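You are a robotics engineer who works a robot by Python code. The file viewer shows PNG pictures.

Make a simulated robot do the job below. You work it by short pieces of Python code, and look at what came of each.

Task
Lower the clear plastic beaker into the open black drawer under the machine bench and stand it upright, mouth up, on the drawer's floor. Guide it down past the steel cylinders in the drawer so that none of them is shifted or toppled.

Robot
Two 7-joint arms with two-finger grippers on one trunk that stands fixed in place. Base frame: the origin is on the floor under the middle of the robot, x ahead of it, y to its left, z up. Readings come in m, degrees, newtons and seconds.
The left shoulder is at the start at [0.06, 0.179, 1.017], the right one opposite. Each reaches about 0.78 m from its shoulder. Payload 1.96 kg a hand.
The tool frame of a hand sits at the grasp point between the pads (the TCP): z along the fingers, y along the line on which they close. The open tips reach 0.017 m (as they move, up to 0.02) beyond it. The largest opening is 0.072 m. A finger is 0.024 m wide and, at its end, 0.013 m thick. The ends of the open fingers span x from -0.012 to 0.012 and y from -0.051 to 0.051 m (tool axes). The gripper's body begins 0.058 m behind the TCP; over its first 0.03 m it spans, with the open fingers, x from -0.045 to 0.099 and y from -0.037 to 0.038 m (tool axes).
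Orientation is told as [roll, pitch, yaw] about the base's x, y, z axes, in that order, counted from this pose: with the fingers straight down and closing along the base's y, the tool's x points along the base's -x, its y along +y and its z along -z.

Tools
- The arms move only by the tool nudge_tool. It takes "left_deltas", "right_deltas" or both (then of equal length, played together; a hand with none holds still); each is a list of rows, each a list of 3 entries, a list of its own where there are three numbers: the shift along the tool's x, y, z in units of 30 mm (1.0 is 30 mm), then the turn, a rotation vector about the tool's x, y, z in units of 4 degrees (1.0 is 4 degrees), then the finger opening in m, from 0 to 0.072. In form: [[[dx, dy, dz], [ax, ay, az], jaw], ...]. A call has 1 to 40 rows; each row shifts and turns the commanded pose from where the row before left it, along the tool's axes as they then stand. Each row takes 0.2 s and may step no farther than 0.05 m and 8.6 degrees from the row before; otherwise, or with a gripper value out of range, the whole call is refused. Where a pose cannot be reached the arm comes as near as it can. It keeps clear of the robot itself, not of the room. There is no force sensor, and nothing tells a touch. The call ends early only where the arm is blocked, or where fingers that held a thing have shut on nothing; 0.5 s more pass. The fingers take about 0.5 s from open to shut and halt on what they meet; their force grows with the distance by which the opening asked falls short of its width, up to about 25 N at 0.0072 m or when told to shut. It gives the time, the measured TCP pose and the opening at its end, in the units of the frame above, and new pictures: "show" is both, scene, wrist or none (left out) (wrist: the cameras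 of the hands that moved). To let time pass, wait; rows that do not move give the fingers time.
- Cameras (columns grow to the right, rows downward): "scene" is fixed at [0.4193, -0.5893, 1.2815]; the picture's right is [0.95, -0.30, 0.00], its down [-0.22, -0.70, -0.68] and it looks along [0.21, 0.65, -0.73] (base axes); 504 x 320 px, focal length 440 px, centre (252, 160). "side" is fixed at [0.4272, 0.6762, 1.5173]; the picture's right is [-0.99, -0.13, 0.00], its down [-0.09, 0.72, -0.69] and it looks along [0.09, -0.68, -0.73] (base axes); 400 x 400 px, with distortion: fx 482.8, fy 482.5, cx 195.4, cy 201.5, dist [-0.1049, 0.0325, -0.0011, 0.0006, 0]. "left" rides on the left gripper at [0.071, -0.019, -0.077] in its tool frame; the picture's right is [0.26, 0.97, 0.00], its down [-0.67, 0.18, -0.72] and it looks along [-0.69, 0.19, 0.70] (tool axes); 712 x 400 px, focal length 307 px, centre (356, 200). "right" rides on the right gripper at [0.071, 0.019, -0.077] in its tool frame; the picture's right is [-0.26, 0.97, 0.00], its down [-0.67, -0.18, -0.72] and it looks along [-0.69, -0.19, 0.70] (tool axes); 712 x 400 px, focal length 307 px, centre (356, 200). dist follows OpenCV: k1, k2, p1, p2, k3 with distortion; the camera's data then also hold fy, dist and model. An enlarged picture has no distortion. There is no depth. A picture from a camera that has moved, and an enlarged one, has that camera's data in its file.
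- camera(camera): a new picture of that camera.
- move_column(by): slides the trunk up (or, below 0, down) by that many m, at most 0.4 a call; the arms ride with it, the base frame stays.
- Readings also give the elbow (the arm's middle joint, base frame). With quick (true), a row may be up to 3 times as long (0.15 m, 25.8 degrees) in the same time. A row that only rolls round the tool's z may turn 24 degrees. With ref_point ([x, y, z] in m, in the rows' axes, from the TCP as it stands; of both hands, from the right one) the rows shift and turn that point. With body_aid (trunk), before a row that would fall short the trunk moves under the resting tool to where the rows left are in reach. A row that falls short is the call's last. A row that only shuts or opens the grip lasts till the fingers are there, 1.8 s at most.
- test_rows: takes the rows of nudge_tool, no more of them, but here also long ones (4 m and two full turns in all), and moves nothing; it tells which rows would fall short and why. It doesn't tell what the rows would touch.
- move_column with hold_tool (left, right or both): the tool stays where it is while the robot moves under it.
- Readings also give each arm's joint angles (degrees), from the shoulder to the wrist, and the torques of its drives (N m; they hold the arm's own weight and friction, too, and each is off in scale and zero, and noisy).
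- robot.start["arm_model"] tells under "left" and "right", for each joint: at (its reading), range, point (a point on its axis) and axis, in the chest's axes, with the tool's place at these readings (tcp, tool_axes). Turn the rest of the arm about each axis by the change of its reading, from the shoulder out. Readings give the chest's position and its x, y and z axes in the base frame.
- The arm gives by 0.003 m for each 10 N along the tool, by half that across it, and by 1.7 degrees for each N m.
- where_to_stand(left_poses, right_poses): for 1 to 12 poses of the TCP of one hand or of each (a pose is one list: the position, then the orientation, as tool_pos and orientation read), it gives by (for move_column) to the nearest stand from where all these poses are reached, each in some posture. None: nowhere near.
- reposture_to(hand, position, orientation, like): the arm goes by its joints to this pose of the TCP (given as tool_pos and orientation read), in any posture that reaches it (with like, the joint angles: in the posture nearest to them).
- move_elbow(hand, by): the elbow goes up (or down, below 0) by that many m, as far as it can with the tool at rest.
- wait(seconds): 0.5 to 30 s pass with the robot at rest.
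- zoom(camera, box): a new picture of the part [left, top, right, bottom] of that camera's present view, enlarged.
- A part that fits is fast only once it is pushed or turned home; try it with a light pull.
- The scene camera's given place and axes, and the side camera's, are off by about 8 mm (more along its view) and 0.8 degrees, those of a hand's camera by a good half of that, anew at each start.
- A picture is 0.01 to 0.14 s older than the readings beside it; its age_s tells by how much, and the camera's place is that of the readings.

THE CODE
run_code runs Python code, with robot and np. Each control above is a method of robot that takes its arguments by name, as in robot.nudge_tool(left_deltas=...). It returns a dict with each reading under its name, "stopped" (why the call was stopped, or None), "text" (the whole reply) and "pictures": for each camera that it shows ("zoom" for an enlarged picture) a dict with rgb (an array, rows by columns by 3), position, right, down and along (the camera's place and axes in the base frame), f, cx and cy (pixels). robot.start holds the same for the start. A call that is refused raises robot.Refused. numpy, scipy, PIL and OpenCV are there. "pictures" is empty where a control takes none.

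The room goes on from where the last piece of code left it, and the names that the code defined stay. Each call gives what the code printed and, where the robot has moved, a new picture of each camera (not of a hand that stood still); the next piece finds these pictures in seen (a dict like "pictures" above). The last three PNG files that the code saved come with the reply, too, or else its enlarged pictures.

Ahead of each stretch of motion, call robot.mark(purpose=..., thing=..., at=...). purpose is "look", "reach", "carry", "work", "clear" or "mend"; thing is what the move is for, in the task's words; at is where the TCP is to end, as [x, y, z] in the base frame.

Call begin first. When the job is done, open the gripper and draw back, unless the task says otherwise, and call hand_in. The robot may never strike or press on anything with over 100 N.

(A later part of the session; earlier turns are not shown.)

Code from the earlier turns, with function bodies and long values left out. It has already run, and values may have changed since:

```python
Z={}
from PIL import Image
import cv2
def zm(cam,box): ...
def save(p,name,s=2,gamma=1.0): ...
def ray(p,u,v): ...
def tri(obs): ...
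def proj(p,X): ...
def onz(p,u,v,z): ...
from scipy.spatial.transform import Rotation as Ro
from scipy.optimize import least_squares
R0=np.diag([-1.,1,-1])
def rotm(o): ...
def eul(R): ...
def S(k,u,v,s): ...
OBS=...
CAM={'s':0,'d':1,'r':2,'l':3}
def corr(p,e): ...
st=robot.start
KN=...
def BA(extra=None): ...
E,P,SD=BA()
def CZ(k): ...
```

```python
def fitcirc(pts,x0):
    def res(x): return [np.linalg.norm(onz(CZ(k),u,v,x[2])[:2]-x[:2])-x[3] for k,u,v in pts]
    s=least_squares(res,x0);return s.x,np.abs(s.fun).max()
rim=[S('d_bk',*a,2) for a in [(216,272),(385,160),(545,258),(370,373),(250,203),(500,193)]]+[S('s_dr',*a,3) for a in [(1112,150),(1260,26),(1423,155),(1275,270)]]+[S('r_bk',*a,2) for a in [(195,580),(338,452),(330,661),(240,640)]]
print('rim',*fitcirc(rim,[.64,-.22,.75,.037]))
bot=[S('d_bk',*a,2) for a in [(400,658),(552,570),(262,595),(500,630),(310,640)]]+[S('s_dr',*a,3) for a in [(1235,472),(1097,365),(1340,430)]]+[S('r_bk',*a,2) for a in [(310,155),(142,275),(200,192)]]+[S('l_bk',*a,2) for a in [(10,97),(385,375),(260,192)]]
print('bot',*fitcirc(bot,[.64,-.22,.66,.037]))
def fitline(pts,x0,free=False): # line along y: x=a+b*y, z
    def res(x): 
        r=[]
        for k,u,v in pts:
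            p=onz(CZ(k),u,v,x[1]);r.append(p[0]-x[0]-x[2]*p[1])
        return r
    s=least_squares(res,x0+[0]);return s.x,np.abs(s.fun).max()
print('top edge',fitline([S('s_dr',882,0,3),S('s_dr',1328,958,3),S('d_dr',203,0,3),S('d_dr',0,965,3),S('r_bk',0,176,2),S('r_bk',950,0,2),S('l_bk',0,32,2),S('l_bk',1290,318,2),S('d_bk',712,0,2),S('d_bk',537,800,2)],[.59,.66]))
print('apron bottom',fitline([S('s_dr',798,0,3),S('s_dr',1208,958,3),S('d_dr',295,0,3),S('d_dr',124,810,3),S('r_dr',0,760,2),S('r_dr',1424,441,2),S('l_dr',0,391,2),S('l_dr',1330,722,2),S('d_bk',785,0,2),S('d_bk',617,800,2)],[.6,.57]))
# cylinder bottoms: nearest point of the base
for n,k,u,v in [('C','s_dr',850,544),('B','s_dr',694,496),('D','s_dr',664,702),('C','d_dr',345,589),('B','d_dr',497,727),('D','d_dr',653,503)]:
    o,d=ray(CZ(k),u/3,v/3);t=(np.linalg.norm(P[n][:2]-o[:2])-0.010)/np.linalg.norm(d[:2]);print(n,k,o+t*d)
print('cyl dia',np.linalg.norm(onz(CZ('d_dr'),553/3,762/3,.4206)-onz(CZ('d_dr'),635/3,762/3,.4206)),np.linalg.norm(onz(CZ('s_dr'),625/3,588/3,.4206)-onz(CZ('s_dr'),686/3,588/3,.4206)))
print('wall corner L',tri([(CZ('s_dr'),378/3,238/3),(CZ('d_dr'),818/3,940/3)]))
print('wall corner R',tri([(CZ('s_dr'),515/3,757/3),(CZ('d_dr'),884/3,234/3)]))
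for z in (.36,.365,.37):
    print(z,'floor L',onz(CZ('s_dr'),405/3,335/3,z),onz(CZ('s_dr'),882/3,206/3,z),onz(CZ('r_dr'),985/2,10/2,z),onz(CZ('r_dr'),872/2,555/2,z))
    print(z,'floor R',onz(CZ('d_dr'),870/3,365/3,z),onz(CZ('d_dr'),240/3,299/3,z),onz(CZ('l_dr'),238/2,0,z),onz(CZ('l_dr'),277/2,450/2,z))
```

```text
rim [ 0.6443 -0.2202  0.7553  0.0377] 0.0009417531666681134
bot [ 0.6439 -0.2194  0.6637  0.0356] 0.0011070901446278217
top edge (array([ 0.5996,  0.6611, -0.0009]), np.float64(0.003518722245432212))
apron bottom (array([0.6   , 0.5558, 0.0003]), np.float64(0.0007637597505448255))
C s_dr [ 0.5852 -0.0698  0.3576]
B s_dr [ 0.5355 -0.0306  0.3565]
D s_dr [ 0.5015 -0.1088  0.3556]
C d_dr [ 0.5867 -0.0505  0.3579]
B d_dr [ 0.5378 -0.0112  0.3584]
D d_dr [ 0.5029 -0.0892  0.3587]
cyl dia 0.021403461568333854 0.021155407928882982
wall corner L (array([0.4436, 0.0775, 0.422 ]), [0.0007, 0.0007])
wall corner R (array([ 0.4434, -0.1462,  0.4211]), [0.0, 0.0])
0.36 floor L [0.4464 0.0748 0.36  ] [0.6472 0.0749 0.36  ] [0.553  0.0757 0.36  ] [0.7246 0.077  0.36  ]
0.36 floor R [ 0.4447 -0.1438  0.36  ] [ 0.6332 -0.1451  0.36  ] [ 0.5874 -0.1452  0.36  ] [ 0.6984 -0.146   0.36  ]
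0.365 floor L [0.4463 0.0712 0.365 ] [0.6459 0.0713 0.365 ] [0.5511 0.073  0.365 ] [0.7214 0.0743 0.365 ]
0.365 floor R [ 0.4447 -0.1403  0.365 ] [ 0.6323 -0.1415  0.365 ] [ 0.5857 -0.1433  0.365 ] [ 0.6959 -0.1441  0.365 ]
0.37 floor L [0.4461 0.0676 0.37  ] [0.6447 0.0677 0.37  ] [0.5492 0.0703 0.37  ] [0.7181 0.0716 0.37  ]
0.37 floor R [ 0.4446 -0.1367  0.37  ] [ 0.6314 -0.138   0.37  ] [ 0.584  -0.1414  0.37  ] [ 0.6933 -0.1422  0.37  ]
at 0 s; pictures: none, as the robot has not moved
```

```python
import itertools
RB,HB=0.0376,0.094
def clr(c):
    d={k:np.linalg.norm(P[k][:2]-c)-RB-.0106 for k in 'ABCDEF'}
    d['L']=.076-c[1]-RB;d['R']=c[1]+.146-RB;d['front']=c[0]-.445-RB
    return d
from scipy.optimize import minimize
for c0 in ([.585,.02],[.49,-.04],[.55,-.1]):
    s=minimize(lambda c:-min(clr(c).values()),c0,method='Nelder-Mead',options=dict(xatol=1e-5,fatol=1e-6,initial_simplex=np.array(c0)+np.array([[0,0],[.003,0],[0,.003]])));print(s.x,-s.fun)
def box(lo,hi): return np.array(list(itertools.product(*zip(lo,hi))))
Bc=np.array([[-.26,.97,0],[-.67,-.18,-.72],[-.69,-.19,.70]])
PARTS={'white':box([-.024,-.037,-.086],[.024,.037,-.06]),'dark':box([-.045,-.016,-.105],[-.02,.016,-.068]),
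 'cam':box([-.0115]*3,[.0115]*3)@Bc+[.081,.022,-.087]}
ED=[(i,j) for i in range(8) for j in range(i) if bin(i^j).count('1')==1]
def over(p,name,lines,s=3,gamma=.7):
    im=cv2.resize((255*(p['rgb']/255.)**gamma).astype(np.uint8),None,fx=s,fy=s,interpolation=cv2.INTER_CUBIC)
    for L in lines:
        cv2.polylines(im,[np.round((proj(p,np.array(L))*s-.5)*16).astype(np.int32)],False,(255,0,0),1,cv2.LINE_AA,4)
    Image.fromarray(im).save(name)
def circ(c,r,R=np.eye(3),n=60):
    t=np.linspace(0,2*np.pi,n);return np.array(c)+np.stack([r*np.cos(t),r*np.sin(t),0*t],1)@R.T
def handlines(pos,R):
    return [[pos+R@b[i],pos+R@b[j]] for b in PARTS.values() for i,j in ED]+[circ(pos+R@[0,0,-.1],.036,R)]
Z['s_g']=zm('scene',[0,50,220,260]);Z['d_rg']=zm('side',[235,0,330,95])
hl=handlines(np.array(st['right_tool_pos']),rotm(st['right_orientation']))
over(CZ('s_g'),'a.png',hl);over(CZ('d_rg'),'b.png',hl,2)
Z['r_f']=zm('right',[150,110,600,400]);save(Z['r_f'],'c.png',2,.7)
```

```text
[0.5851 0.0229] 0.01549803805701142
[ 0.4897 -0.0458] 0.007057015176795599
[ 0.5573 -0.1034] 0.00497341950846617
at 0 s; pictures: a.png, b.png, c.png
```

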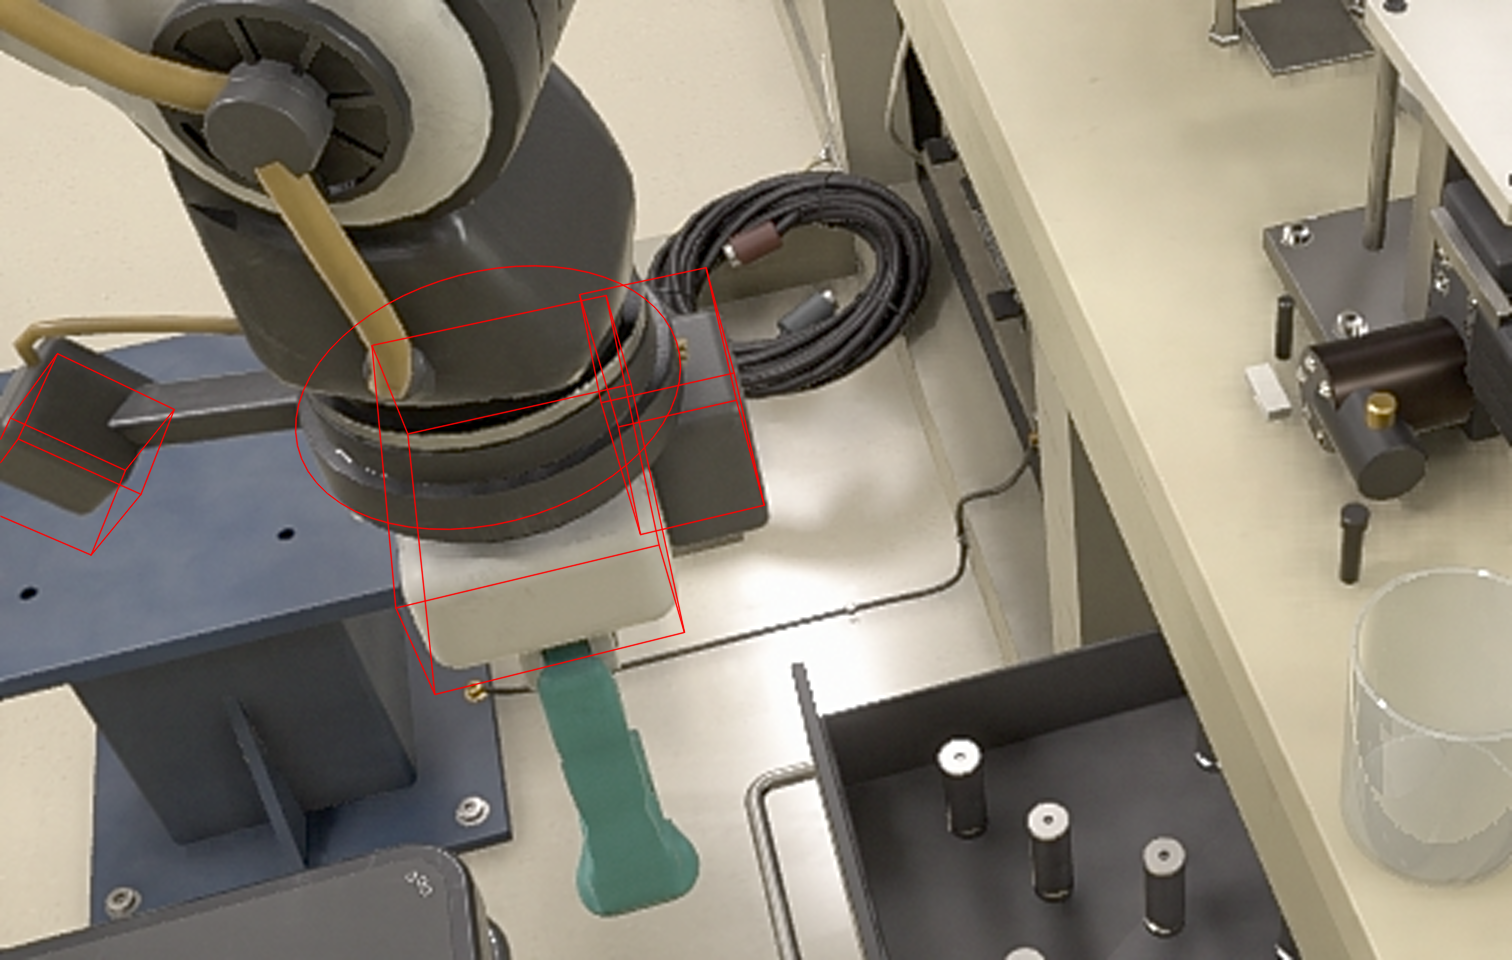

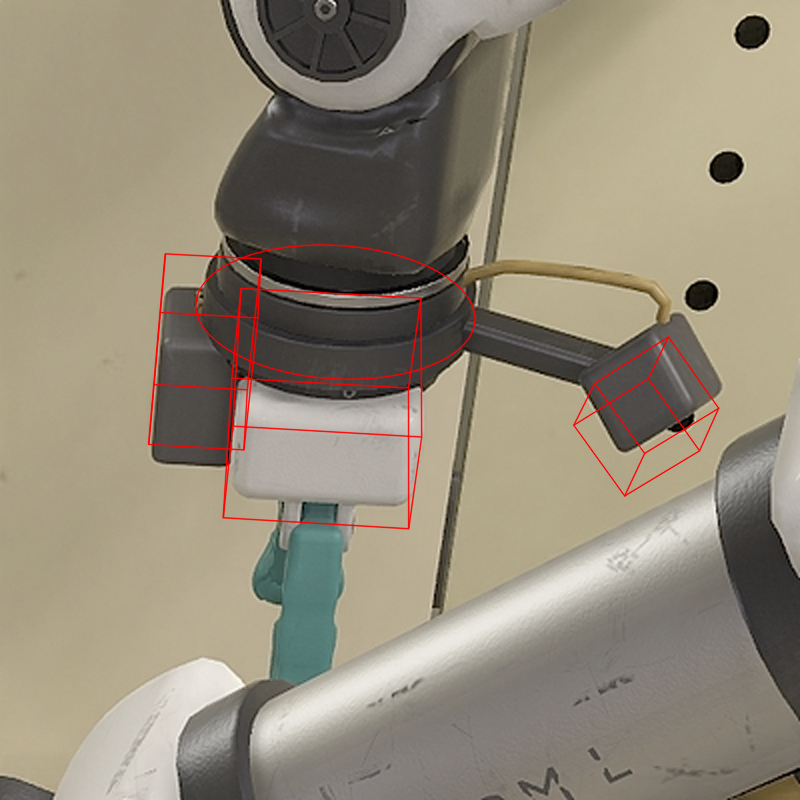

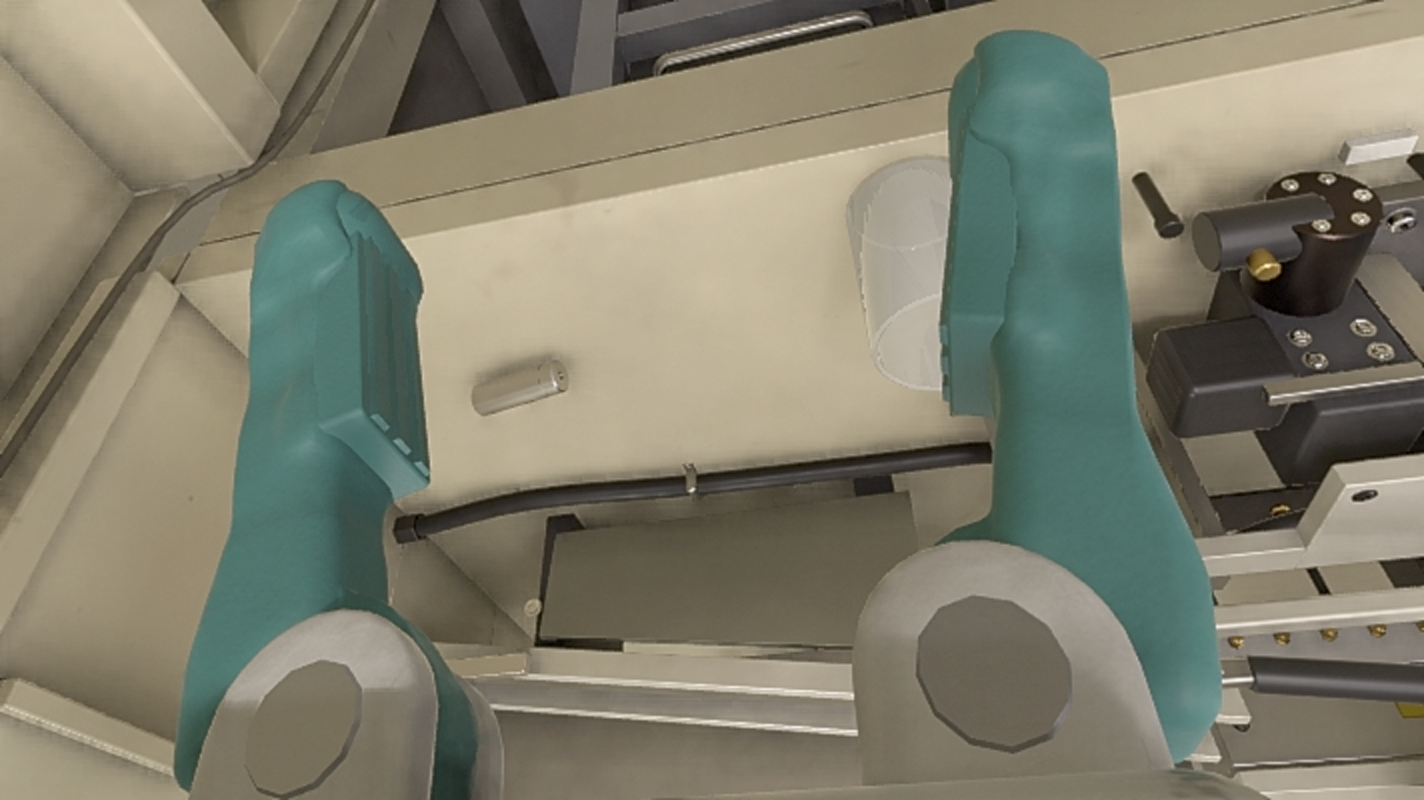

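```python
pos0=np.array(st['right_tool_pos']);Rr0=rotm(st['right_orientation'])
def toolpt(p,pos,R,u,v,x):
    o,d=ray(p,u,v);o=R.T@(o-pos);d=R.T@d;return o+d*(x-o[0])/d[0]
for n,u,v,x in [('padL base',362,410,.007),('padL tip',352,235,.007),('padR base',950,318,.007),('padR tip',975,135,.007),('pivL',304,728,.01),('pivR',994,672,.01),('tipL',330,182,.01),('tipR',1010,32,.01)]:
    print(n,toolpt(CZ('r_f'),pos0,Rr0,u/2,v/2,x))
PARTS['dark']=box([-.045,-.017,-.1],[-.02,.017,-.058]);PARTS['cam']=box([-.0125]*3,[.0125]*3)@Bc+[.080,.022,-.09]
def dens(b): return np.concatenate([np.linspace(b[i],b[j],8) for i,j in ED])
PT={k:dens(b) for k,b in PARTS.items()}
PT['flange']=np.concatenate([circ([0,0,z],.038,n=24) for z in (-.085,-.1,-.12,-.15)])
def dbox(X,lo,hi): return np.linalg.norm(np.maximum(0,np.maximum(np.array(lo)-X,X-np.array(hi))),axis=-1).min()
ENV={'bench':([.6,-1,.556],[1.5,1,.662]),'panel':([.431,-.152,.35],[.44,.085,.468]),'drawer':([.44,-.15,.35],[.9,.08,.421])}
SP=np.array([.585,.023]);ZF=.3585
def grasp(c,zrim,yaw,tilt,depth=.010):
    R=rotm([0,-tilt,yaw]);return np.r_[c,zrim-depth]+R[:,1]*.0363,R
for yaw in (35,45,55,65):
  for tilt in (20,25,30,35):
    out={}
    for h in np.linspace(0,.083,6):
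        p,R=grasp(SP,ZF+HB+h,yaw,tilt)
        for e,(lo,hi) in ENV.items():
            for k,X in PT.items():
                d=dbox(p+X@R.T,lo,hi)
                if d<out.get(e,(9,))[0]: out[e]=(round(float(d),3),k)
    print(yaw,tilt,out,'wrist',p+R@[0,0,-.188])
for yaw,tilt in ((50,30),):
    a=grasp([.644,-.22],.755,yaw,tilt)[0];b=grasp(SP,ZF+HB,yaw,tilt)[0]
    print(a,b,robot.where_to_stand(right_poses=[list(a)+[0,-tilt,yaw],list(b)+[0,-tilt,yaw]])['text'])
```

```text
padL base [ 0.007  -0.0292 -0.0262]
padL tip [ 0.007  -0.0384  0.0017]
padR base [ 0.007   0.0293 -0.0262]
padR tip [ 0.007   0.0374 -0.0024]
pivL [ 0.01   -0.0237 -0.0567]
pivR [ 0.01    0.0252 -0.0566]
tipL [ 0.01   -0.0423  0.0098]
tipR [0.01   0.0444 0.0105]
35 20 {'bench': (0.008, 'dark'), 'panel': (0.026, 'cam'), 'drawer': (0.061, 'cam')} wrist [0.5115 0.0159 0.7022]
35 25 {'bench': (0.013, 'dark'), 'panel': (0.016, 'cam'), 'drawer': (0.052, 'cam')} wrist [0.4991 0.0072 0.6959]
35 30 {'bench': (0.018, 'dark'), 'panel': (0.005, 'cam'), 'drawer': (0.043, 'cam')} wrist [ 0.4872 -0.0012  0.6883]
35 35 {'bench': (0.023, 'dark'), 'panel': (0.0, 'cam'), 'drawer': (0.033, 'cam')} wrist [ 0.4758 -0.0091  0.6795]
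45 20 {'bench': (0.013, 'dark'), 'panel': (0.027, 'cam'), 'drawer': (0.061, 'cam')} wrist [0.5139 0.0032 0.7022]
45 25 {'bench': (0.017, 'white'), 'panel': (0.017, 'cam'), 'drawer': (0.052, 'cam')} wrist [ 0.5032 -0.0075  0.6959]
45 30 {'bench': (0.021, 'white'), 'panel': (0.006, 'cam'), 'drawer': (0.043, 'cam')} wrist [ 0.4929 -0.0178  0.6883]
45 35 {'bench': (0.025, 'white'), 'panel': (0.001, 'cam'), 'drawer': (0.033, 'cam')} wrist [ 0.4831 -0.0276  0.6795]
55 20 {'bench': (0.013, 'white'), 'panel': (0.031, 'cam'), 'drawer': (0.061, 'cam')} wrist [ 0.5184 -0.0089  0.7022]
55 25 {'bench': (0.016, 'white'), 'panel': (0.021, 'cam'), 'drawer': (0.052, 'cam')} wrist [ 0.5097 -0.0213  0.6959]
55 30 {'bench': (0.02, 'white'), 'panel': (0.012, 'cam'), 'drawer': (0.043, 'cam')} wrist [ 0.5013 -0.0332  0.6883]
55 35 {'bench': (0.023, 'white'), 'panel': (0.01, 'cam'), 'drawer': (0.033, 'cam')} wrist [ 0.4934 -0.0445  0.6795]
65 20 {'bench': (0.014, 'white'), 'panel': (0.038, 'cam'), 'drawer': (0.061, 'cam')} wrist [ 0.5249 -0.0199  0.7022]
65 25 {'bench': (0.016, 'white'), 'panel': (0.03, 'cam'), 'drawer': (0.052, 'cam')} wrist [ 0.5185 -0.0337  0.6959]
65 30 {'bench': (0.018, 'white'), 'panel': (0.024, 'cam'), 'drawer': (0.043, 'cam')} wrist [ 0.5124 -0.0469  0.6883]
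65 35 {'bench': (0.021, 'white'), 'panel': (0.023, 'cam'), 'drawer': (0.033, 'cam')} wrist [ 0.5065 -0.0594  0.6795]
[ 0.6162 -0.1967  0.745 ] [0.5572 0.0463 0.4425] by: -0.2
at 0 s; pictures: scene, side
```

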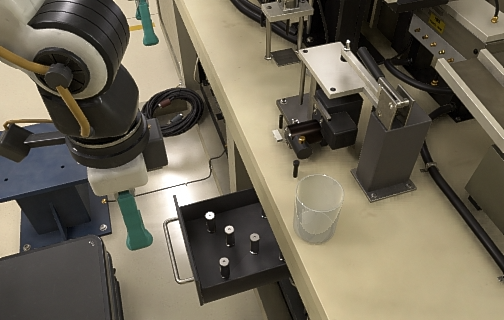

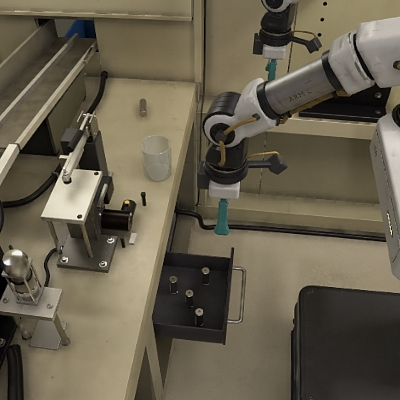

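```python
from scipy.spatial.transform import Slerp
from scipy.interpolate import BPoly
def mkrows(p0,Rm0,ps,Rs,js):
    rows=[];p,R=np.array(p0),Rm0
    for q,Q,j in zip(ps,Rs,js):
        rows.append([(R.T@(q-p)/.03).tolist(),(Ro.from_matrix(R.T@Q).as_rotvec(degrees=True)/4).tolist(),float(j)]);p,R=q,Q
    return rows
def ease(n):
    t=np.arange(1,n+1)/n;return t*t*(3-2*t)
def curve(p0,Rm0,ctrl,R1,j0,j1,n):
    s=ease(n);C=np.array([p0]+list(ctrl));b=BPoly(C[:,None,:],[0,1])
    u=np.linspace(0,1,400);L=np.r_[0,np.cumsum(np.linalg.norm(np.diff(b(u),axis=0),axis=1))]
    ps=b(np.interp(s*L[-1],L,u)) if L[-1]>1e-9 else b(s)
    Rs=Slerp([0,1],Ro.from_matrix([Rm0,R1]))(s).as_matrix()
    return mkrows(p0,Rm0,ps,Rs,j0+(j1-j0)*s)
def pose(r,h='right'): return np.array(r[h+'_tool_pos']),rotm(r[h+'_orientation'])
RG=rotm([-13,0,90]);print(RG)
PRE=np.array([.604,-.220,.797])
rr=curve(pos0,Rr0,[[.585,-.225,.885],PRE],RG,.072,.030,17)
pl,Rl=pose(st,'left')
lr=curve(pl,Rl,[[.44,.245,.899]],Rl,.072,.072,17)
print(robot.test_rows(left_deltas=lr,right_deltas=rr)['text'])
G=np.array([.6065,-.220,.740])
more=curve(PRE,RG,[G],RG,.03,.03,3)+curve(G,RG,[G+[0,0,.03]],RG,.03,.03,2)+curve(G+[0,0,.03],RG,[[.47,-.22,.78],[.503,.023,.76]],RG,.03,.03,12)
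print(robot.test_rows(left_deltas=lr+[[[0,0,0],[0,0,0],.072]]*len(more),right_deltas=rr+more)['text'])
print(robot.where_to_stand(right_poses=[[.547,.023,.435,-13,0,90],[.503,.023,.56,-13,0,90]])['text'])
```

```text
[[-0.     -0.9744  0.225 ]
 [-1.      0.     -0.    ]
 [ 0.     -0.225  -0.9744]]
every row is in reach
every row is in reach
by: -0.4
at 0 s; pictures: scene, side
```

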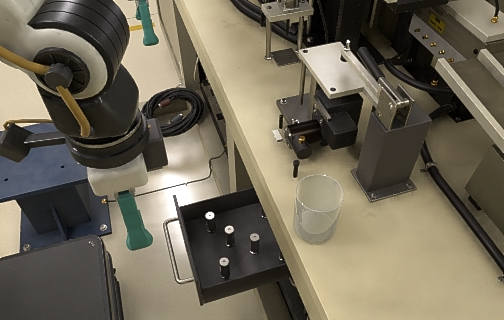

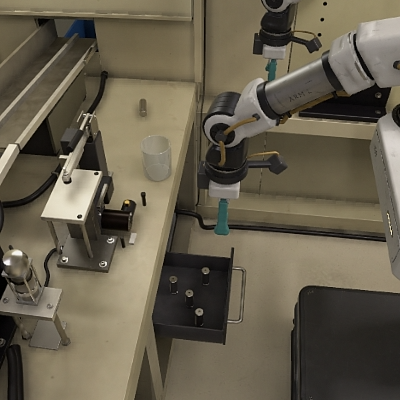

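```python
AM=st['arm_model']
def fk(h,q,chest):
    m=AM[h];R=np.eye(3);t=np.zeros(3);pts=[]
    for a,p,ax,qi in zip(m['at'],m['point'],m['axis'],q):
        p=np.array(p);ax=np.array(ax)/np.linalg.norm(ax);pts.append(R@p+t+chest)
        Q=Ro.from_rotvec(ax*np.radians(qi-a)).as_matrix();t=t+R@(p-Q@p);R=R@Q
    return R@m['tcp']+t+chest,R@np.array(m['tool_axes']).T,np.array(pts)
def ik(h,p,R,q0,chest):
    rg=np.array(AM[h]['range'])
    def res(q):
        a,A,_=fk(h,q,chest);return np.r_[(a-p)*1000,Ro.from_matrix(A.T@R).as_rotvec(degrees=True),(q-q0)*.005]
    s=least_squares(res,q0,bounds=(rg[:,0],rg[:,1]));return s.x,np.abs(s.fun[:6]).max()
ch=np.array(st['chest position']);q0=np.array(st['right_joint angles'])
print(ik('right',G,RG,q0,ch))
for dz in (-.15,-.2,-.25,-.3):
    for p in ([.547,.023,.435],[.547,.023,.52],[.503,.023,.56]):
        q,e=ik('right',np.array(p),RG,q0,ch+[0,0,dz]);print(dz,p,q.round(0),round(e,2),fk('right',q,ch+[0,0,dz])[2][3])
for p in ([.547,.023,.435],[.547,.023,.52],[.503,.023,.56]):
    print(robot.where_to_stand(right_poses=[p+[-13,0,90]])['text'])
```

```text
(array([ 13.2016,  62.9675,  13.3415,  71.5031, -17.8037,  34.4523,
       -84.6837]), np.float64(0.0024861371763852456))
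-0.15 [0.547, 0.023, 0.435] [-22.  87.   4.  56. -20.  26. -51.] 0.0 [ 0.311  -0.0733  0.8471]
-0.15 [0.547, 0.023, 0.52] [-21.  70.   6.  71. -22.  28. -50.] 0.0 [ 0.3079 -0.0806  0.9262]
-0.15 [0.503, 0.023, 0.56] [-23.  57.   5.  89. -25.  24. -43.] 0.0 [ 0.286  -0.0798  0.9842]
-0.2 [0.547, 0.023, 0.435] [-21.  77.   5.  66. -21.  27. -50.] 0.0 [ 0.3116 -0.0765  0.8461]
-0.2 [0.547, 0.023, 0.52] [-20.  62.   7.  77. -22.  31. -50.] 0.0 [ 0.2988 -0.0883  0.9139]
-0.2 [0.503, 0.023, 0.56] [-21.  50.   8.  93. -24.  28. -45.] 0.0 [ 0.2715 -0.0926  0.9668]
-0.25 [0.547, 0.023, 0.435] [-20.  68.   6.  73. -22.  29. -50.] 0.0 [ 0.3056 -0.0828  0.8381]
-0.25 [0.547, 0.023, 0.52] [-19.  55.   8.  80. -21.  35. -51.] 0.0 [ 0.2864 -0.0968  0.896 ]
-0.25 [0.503, 0.023, 0.56] [-19.  42.  10.  94. -22.  34. -47.] 0.0 [ 0.2546 -0.105   0.9439]
-0.3 [0.547, 0.023, 0.435] [-19.  60.   7.  78. -21.  32. -50.] 0.0 [ 0.2953 -0.0908  0.8241]
-0.3 [0.547, 0.023, 0.52] [-17.  48.  10.  81. -19.  40. -53.] 0.0 [ 0.272  -0.1049  0.8725]
-0.3 [0.503, 0.023, 0.56] [-17.  36.  12.  94. -20.  40. -49.] 0.0 [ 0.2365 -0.1156  0.9156]
by: -0.4
by: -0.3
by: -0.3
at 0 s; pictures: scene, side
```

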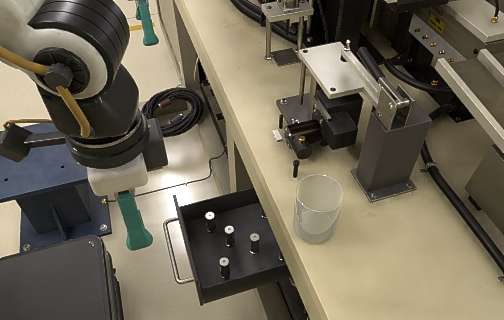

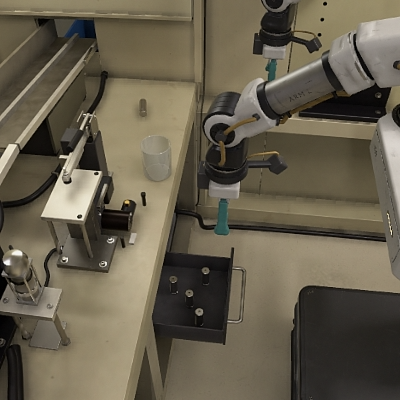

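```python
robot.mark(purpose='reach',thing='clear plastic beaker',at=G.tolist())
r=robot.nudge_tool(left_deltas=lr,right_deltas=rr)
print(r['text']);r1=r
```

```text
time: 4.8
left_tool_pos: [0.4391, 0.2454, 0.899]
left_orientation: [-0.1, 0.1, -0.1]
left_opening: 0.0719
left_joint angles: [4.8, 18.8, -5.8, 110.8, 2.4, 50.5, -11.8]
left_joint torques: [-0.08, -10.4, -0.17, -5.05, -0.07, 0.05, 0.03]
left_elbow: [0.1769, 0.1904, 1.262]
right_tool_pos: [0.6033, -0.2212, 0.798]
right_orientation: [-13.0, 0.1, 90.0]
right_opening: 0.0301
right_joint angles: [12.7, 53.3, 12.2, 76.4, -13.6, 38.6, -86.7]
right_joint torques: [-0.83, -10.94, 2.49, -4.14, -0.1, -0.24, -0.11]
right_elbow: [0.2926, -0.2211, 1.1511]
left joints allow a turn about the tool's z of: [170.0, -200.0]
right joints allow a turn about the tool's z of: [300.0, -100.0]
trunk travel left (down, up): [-0.562, 0.428]
chest position: [0.0019, 0.0002, 1.0162]
chest axes: [[1.0, 0.0, -0.0023], [0.0, 1.0, 0.0], [0.0023, 0.0, 1.0]]
at 5 s; pictures: scene, right, left, side
```

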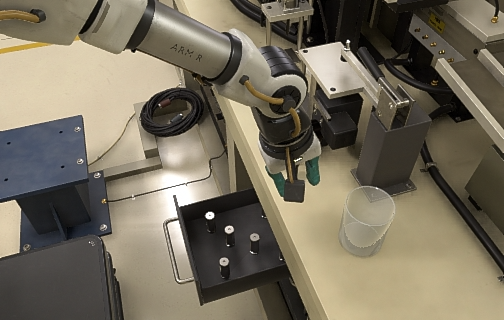

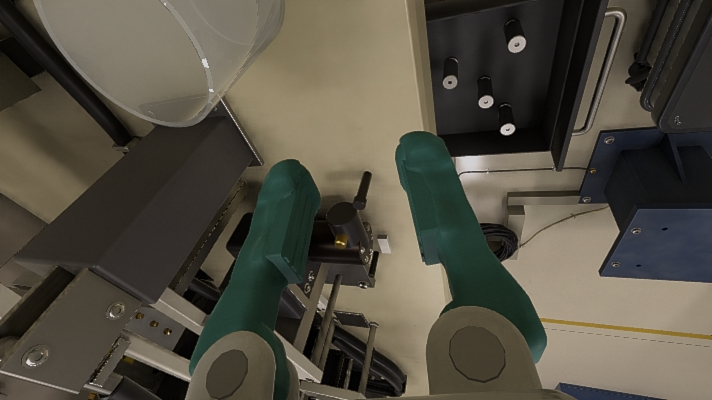

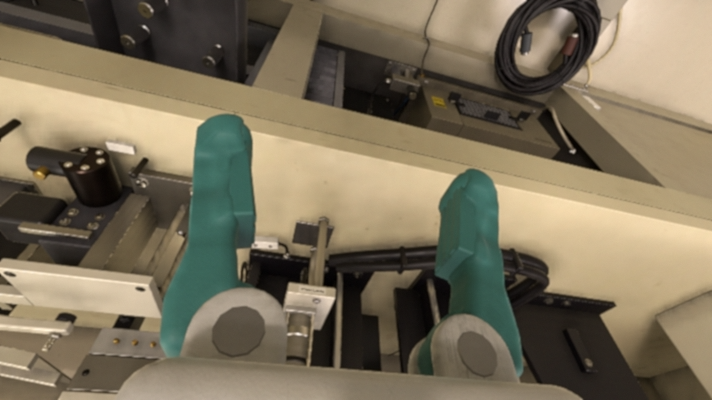

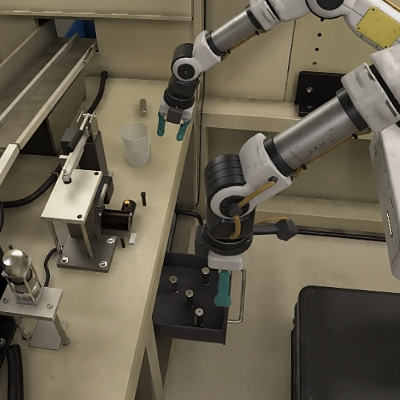

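```python
Z['s_b2']=zm('scene',[320,175,415,270]);Z['d_b2']=zm('side',[100,105,175,180]);Z['r_b2']=seen['right']
save(Z['s_b2'],'a.png',3,1);save(Z['d_b2'],'b.png',2,1);save(Z['r_b2'],'c.png',2,.7)
```

```text
at 5 s; pictures: a.png, b.png, c.png
```

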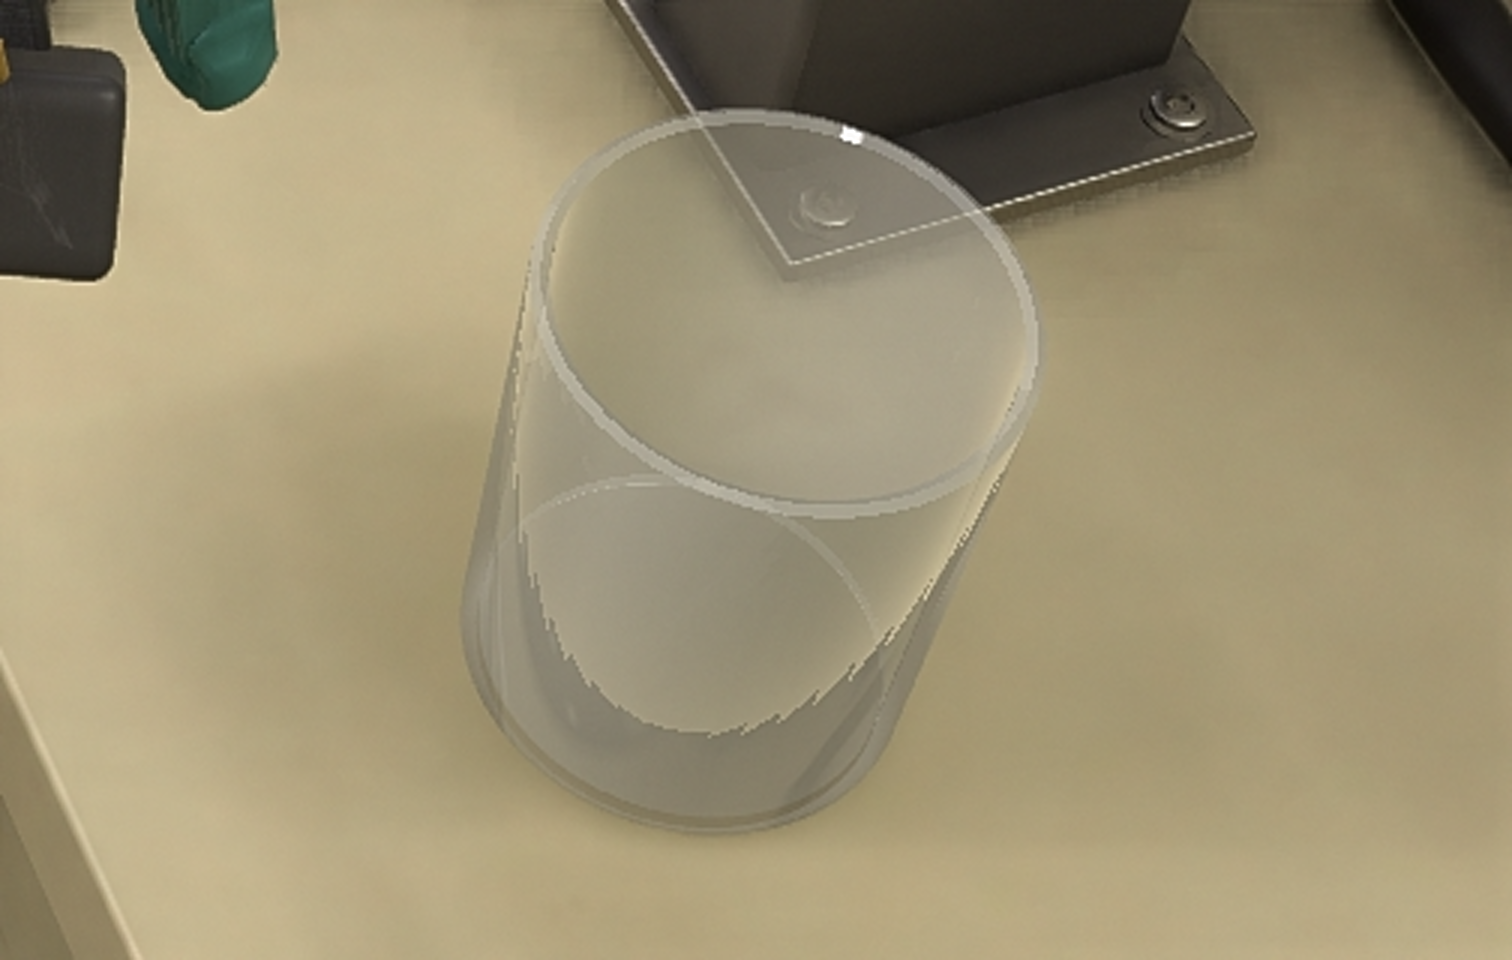

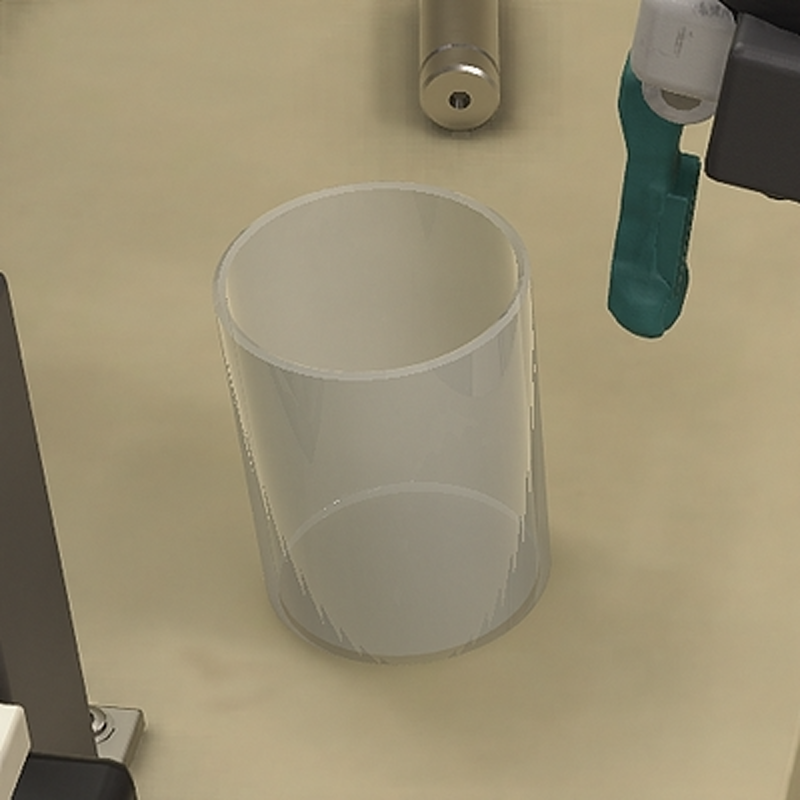

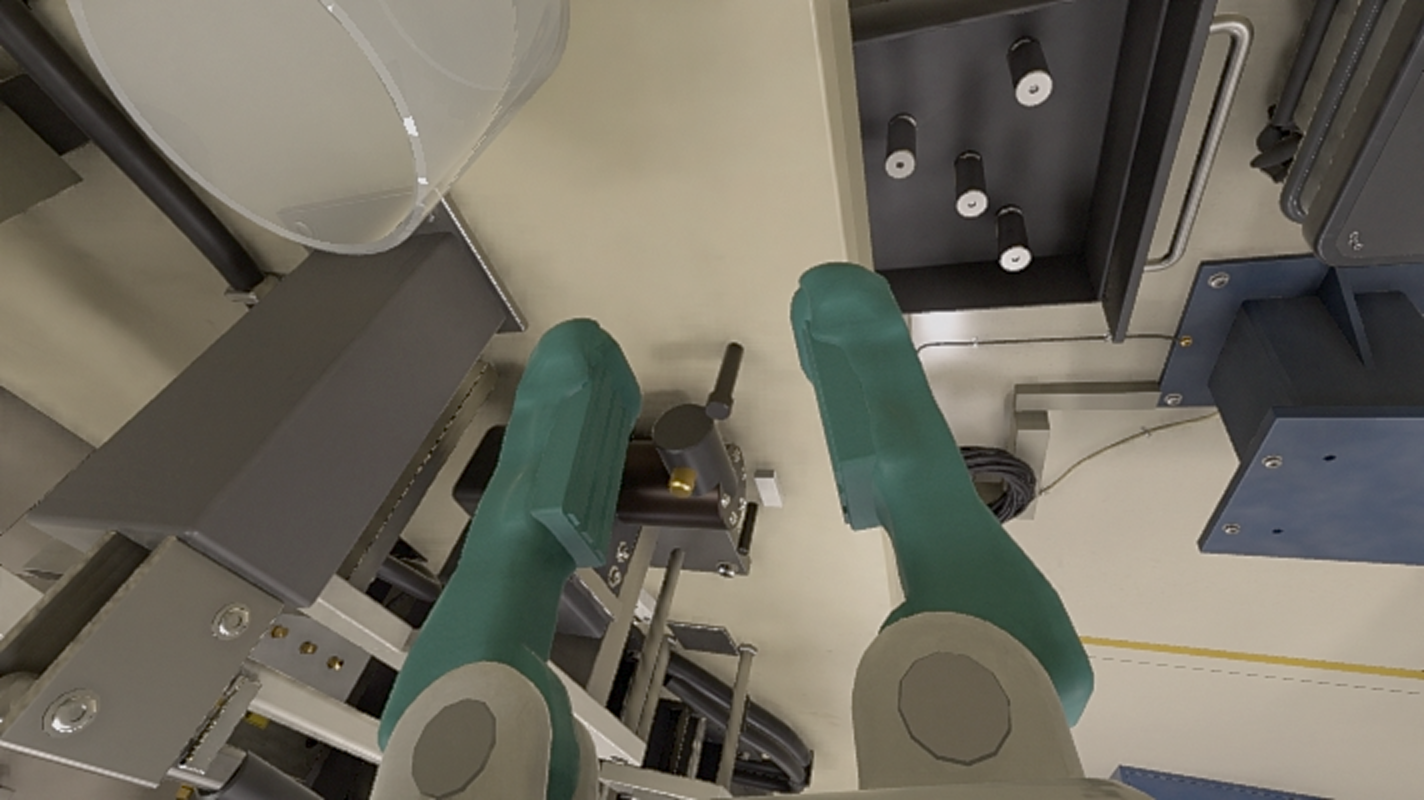

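```python
Z['r_d2']=zm('right',[420,20,640,180]);Z['l_d2']=zm('left',[80,0,260,100]);Z['r_m2']=zm('right',[290,160,440,300])
save(Z['r_d2'],'a.png',2,.7);save(Z['l_d2'],'b.png',2,.6);save(Z['r_m2'],'c.png',2,.7)
rim2=[S('s_b2',*a,3) for a in [(531,272),(745,108),(1044,345),(835,519),(600,156),(950,181),(620,450)]]+[S('d_b2',*a,2) for a in [(213,290),(385,182),(531,272),(355,381)]]+[S('r_b2',*a,2) for a in [(67,0),(358,254),(427,180),(334,0),(170,160)]]
print('rim',*fitcirc(rim2,[.69,-.26,.75,.037]))
p1,R1=pose(r1)
for n,u,v,x in [('padL base',563,508,.007),('padL tip',590,372,.007),('padR base',843,461,.007),('padR tip',815,340,.007),('tipR in',792,305,.009)]:
    print(n,toolpt(CZ('r_b2'),p1,R1,u/2,v/2,x))
```

```text
rim [ 0.7061 -0.267   0.7555  0.0379] 0.001941053208508306
padL base [ 0.007  -0.0182 -0.0284]
padL tip [ 0.007  -0.0183 -0.002 ]
padR base [ 0.007   0.0187 -0.0281]
padR tip [ 0.007   0.0179 -0.0051]
tipR in [0.009  0.0154 0.0016]
at 5 s; pictures: a.png, b.png, c.png
```

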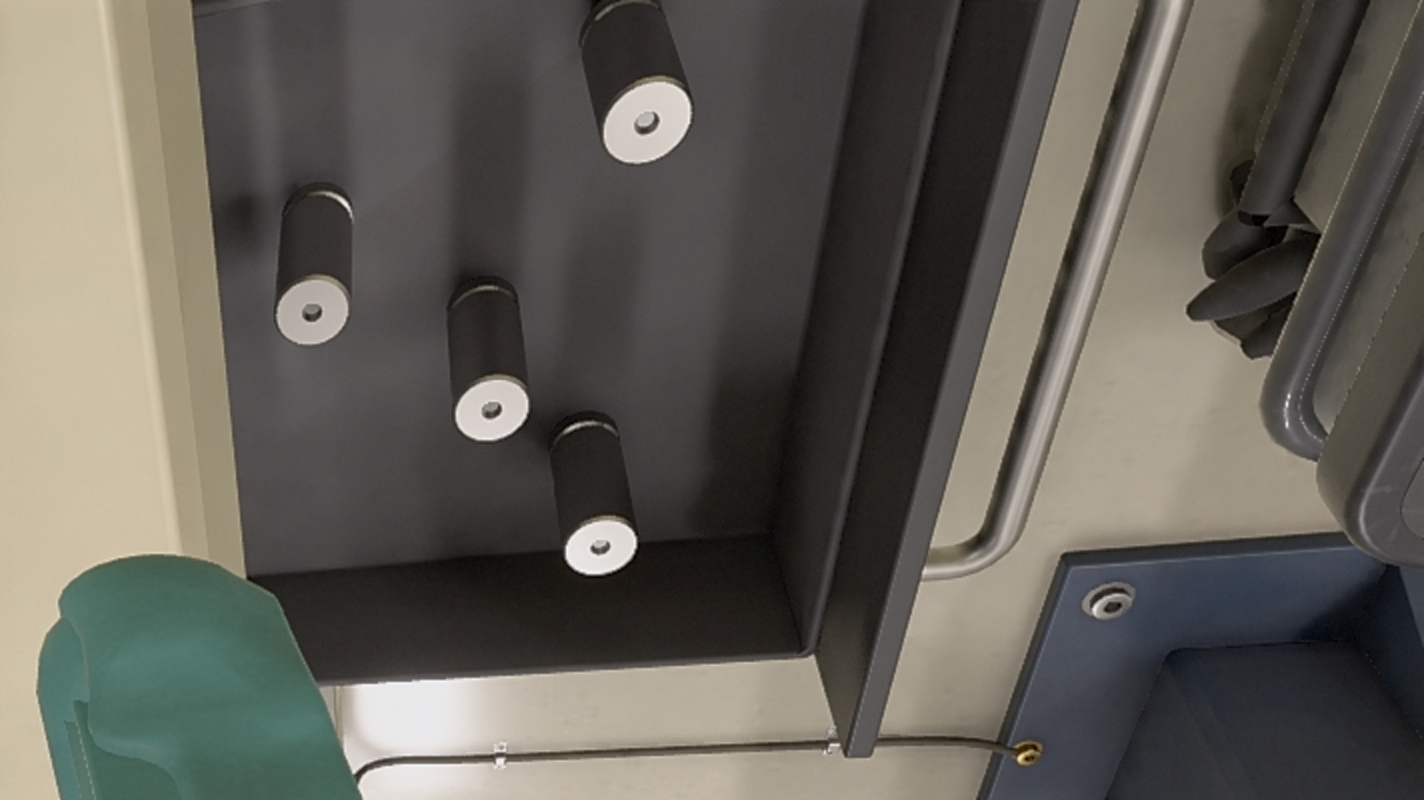

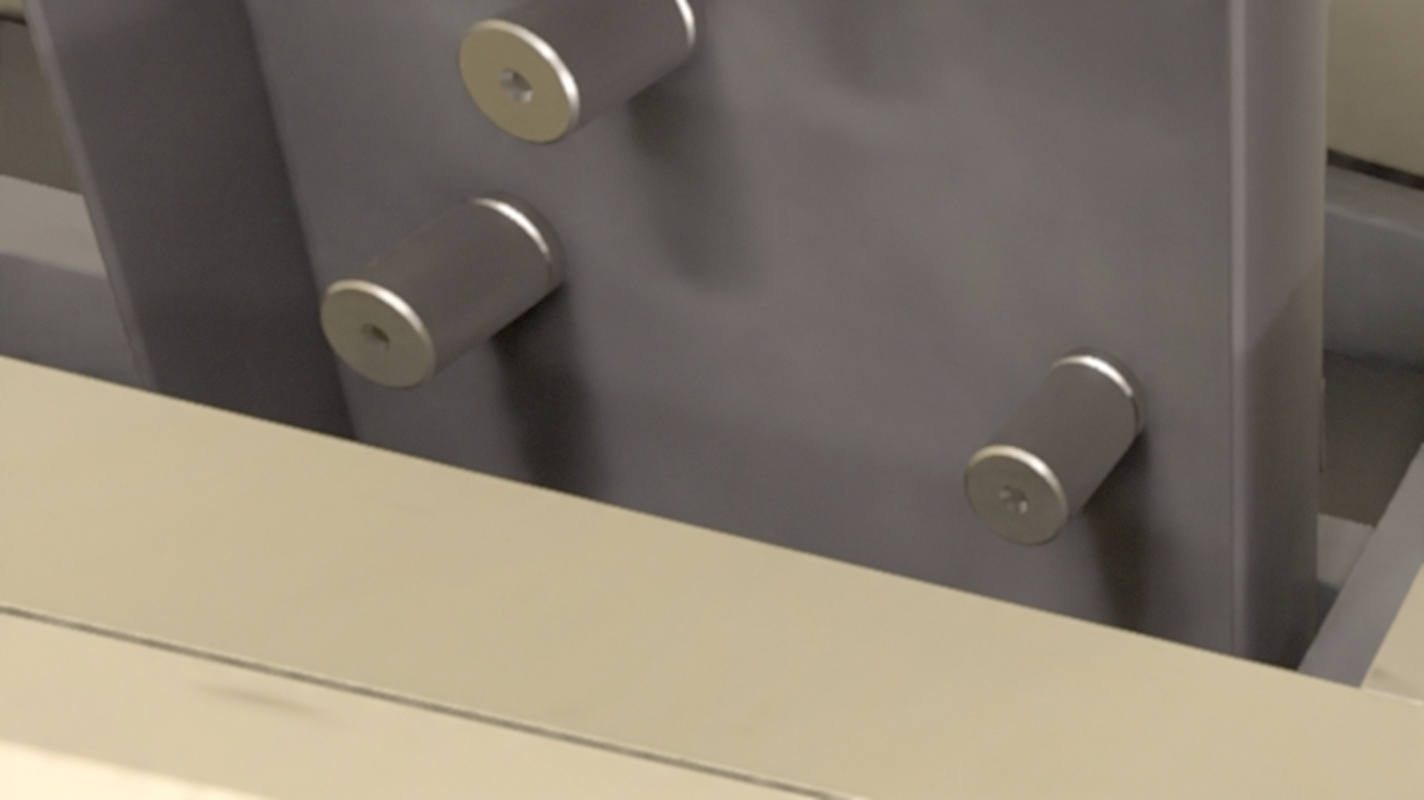

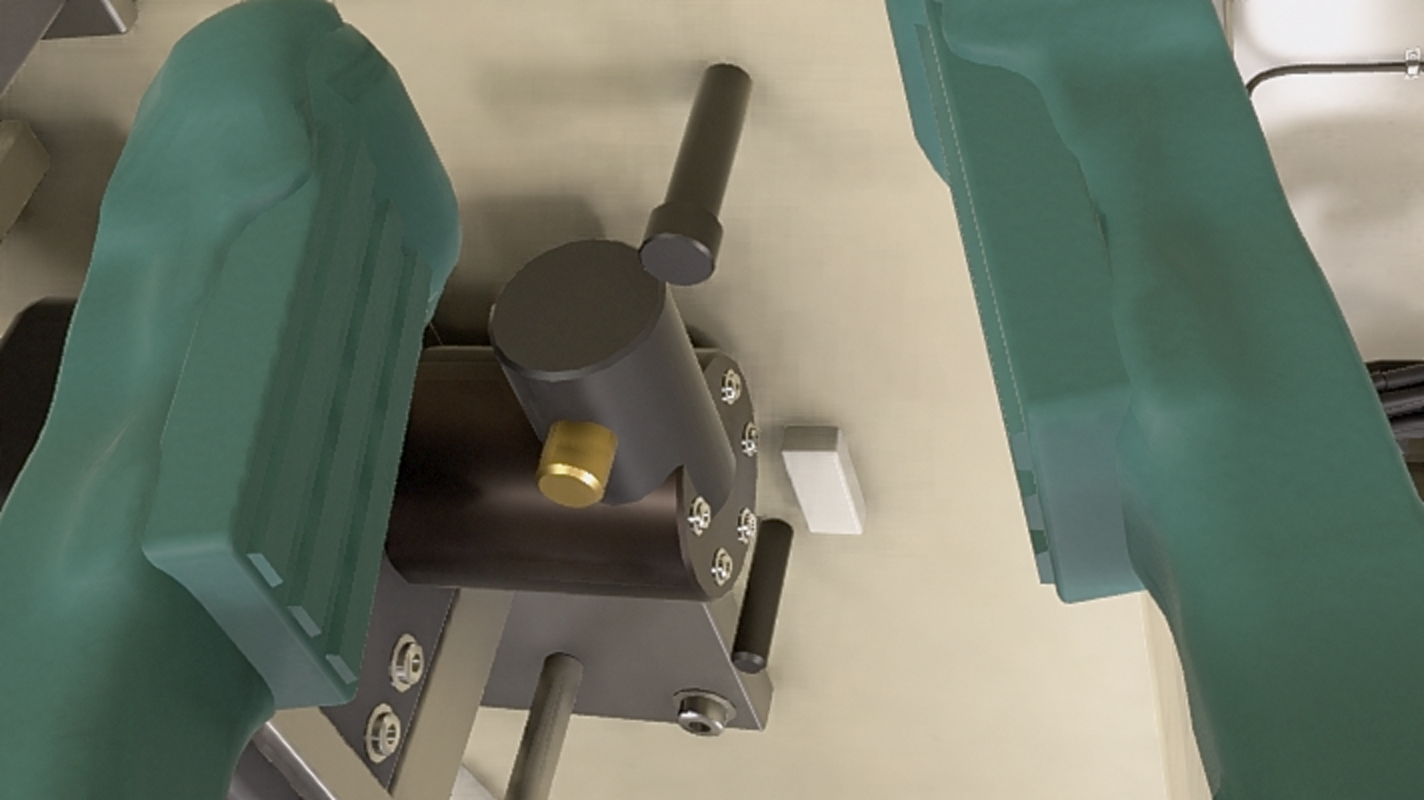

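```python
new={'A':[S('r_d2',600,546,2)],'B':[S('r_d2',491,410,2)],'C':[S('r_d2',312,313,2),S('l_d2',516,84,2)],'D':[S('r_d2',647,122,2)],
'E':[S('l_d2',375,335,2)],'F':[S('l_d2',1013,498,2)],'bolt':[S('r_m2',677,260,2)],'brass':[S('r_m2',570,486,2)],'pin':[S('r_m2',749,662,2)],'pb2':[S('r_m2',701,722,2)],'fpl':[S('r_d2',858,755,2)]}
for k,o in new.items():
    for a,u,v in o: print(k,a,proj(CZ(a),P[k])-[u,v])
    OBS[k]+=o
E,P,SD=BA();print(E)
for k in P: print(k,P[k],SD[k])
print('rim',*fitcirc(rim2,[.69,-.26,.75,.037]));print('old rim',*fitcirc(rim,[.64,-.22,.75,.037]));print('old bot',*fitcirc(bot,[.64,-.22,.66,.037]))
print('apron bottom',fitline([S('s_dr',798,0,3),S('s_dr',1208,958,3),S('d_dr',295,0,3),S('d_dr',124,810,3),S('r_dr',0,760,2),S('r_dr',1424,441,2),S('l_dr',0,391,2),S('l_dr',1330,722,2),S('d_bk',785,0,2),S('d_bk',617,800,2),S('r_d2',192,0,2),S('r_d2',246,570,2)],[.6,.57]))
```

```text
A r_d2 [ 0.6198 -1.1933]
B r_d2 [ 0.6587 -2.2629]
C r_d2 [ 0.9653 -3.3959]
C l_d2 [0.8818 3.1245]
D r_d2 [ 0.97   -3.0394]
E l_d2 [0.98   3.0844]
F l_d2 [0.2949 2.3462]
bolt r_m2 [-0.7817 -5.8901]
brass r_m2 [-1.3932 -4.1187]
pin r_m2 [-0.8728 -3.3519]
pb2 r_m2 [-0.5164 -2.5621]
fpl r_d2 [ 0.5275 -2.2137]
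cost 11.83402161028429 138 1.4397230592466816
[[ 0.0012 -0.0038 -0.0084 -0.0017 -0.0046  0.0115]
 [ 0.001   0.      0.005   0.0027 -0.0056  0.0021]
 [ 0.0003 -0.0031  0.0023 -0.0014  0.0023 -0.0034]
 [ 0.0004  0.     -0.0035 -0.0023  0.0043 -0.0039]]
A [0.5049 0.0322 0.4216] [0.0005 0.0008 0.0025]
B [ 0.5384 -0.0205  0.4216] [0.0004 0.0006 0.0025]
C [ 0.5879 -0.0595  0.4217] [0.0005 0.0005 0.0025]
D [ 0.5038 -0.0986  0.4216] [0.0004 0.0005 0.0026]
E [ 0.6477 -0.0983  0.4217] [0.0006 0.0006 0.0026]
F [0.6475 0.0312 0.4216] [0.0006 0.0007 0.0025]
bolt [ 0.6554 -0.103   0.7005] [0.0007 0.0006 0.0021]
brass [ 0.6833 -0.0597  0.7131] [0.0007 0.0007 0.0021]
pb1 [0.7059 0.0248 0.6793] [0.0009 0.0009 0.0022]
pb2 [0.7057 0.0916 0.6793] [0.0009 0.0011 0.0021]
ts [ 0.7389 -0.0498  0.8059] [0.001  0.0011 0.002 ]
pin [0.6761 0.03   0.6952] [0.0008 0.001  0.0021]
ped [ 0.7701 -0.1953  0.6705] [0.0011 0.0008 0.0024]
fpl [0.4343 0.083  0.4682] [0.0006 0.0009 0.0025]
fpr [ 0.4348 -0.15    0.4691] [0.0007 0.0009 0.0027]
rim [ 0.7064 -0.266   0.7553  0.0379] 0.001034034787372129
old rim [ 0.6443 -0.2189  0.7556  0.0377] 0.0008293605744053648
old bot [ 0.6438 -0.2183  0.6641  0.0356] 0.0008428625119717911
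apron bottom (array([ 0.5995,  0.556 , -0.0024]), np.float64(0.0012223636410292468))
at 5 s; pictures: none, as the robot has not moved
```

```python
RG=rotm([-14,0,90]);G=np.array([.6688,-.266,.7385])
ctrl=[[.660,-.262,.800],[.667,-.266,.800],[.6675,-.266,.790],G]
rr=curve(p1,R1,ctrl,RG,.03,.03,11)
def play(p,R,rows):
    out=[]
    for d,a,j in rows:
        p=p+R@np.array(d)*.03;R=R@Ro.from_rotvec(np.array(a)*4,degrees=True).as_matrix();out.append(np.r_[p,eul(R)])
    return np.array(out)
print(play(p1,R1,rr))
print(robot.test_rows(right_deltas=rr)['text'])
print(ik('right',G,RG,np.array(r1['right_joint angles']),np.array(r1['chest position'])))
```

```text
[[  0.6057  -0.223    0.7981 -13.0233   0.0977  90.    ]
 [  0.6124  -0.2278   0.7983 -13.0872   0.0913  89.9999]
 [  0.6224  -0.2349   0.7986 -13.1826   0.0817  89.9999]
 [  0.6348  -0.2437   0.7988 -13.3005   0.0699  89.9998]
 [  0.6487  -0.2535   0.7983 -13.432    0.0568  89.9998]
 [  0.6622  -0.2626   0.7928 -13.568    0.0432  89.9998]
 [  0.6671  -0.2656   0.7772 -13.6995   0.0301  89.9998]
 [  0.6681  -0.266    0.762  -13.8174   0.0183  89.9999]
 [  0.6685  -0.266    0.7497 -13.9128   0.0087  89.9999]
 [  0.6687  -0.266    0.7415 -13.9767   0.0023  90.    ]
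 [  0.6688  -0.266    0.7385 -14.       0.      90.    ]]
every row is in reach
(array([ 13.0498,  81.8996,  13.2222,  33.9275, -12.8859,  51.2405,
       -95.7861]), np.float64(0.005542108594539872))
at 5 s; pictures: scene, side
```

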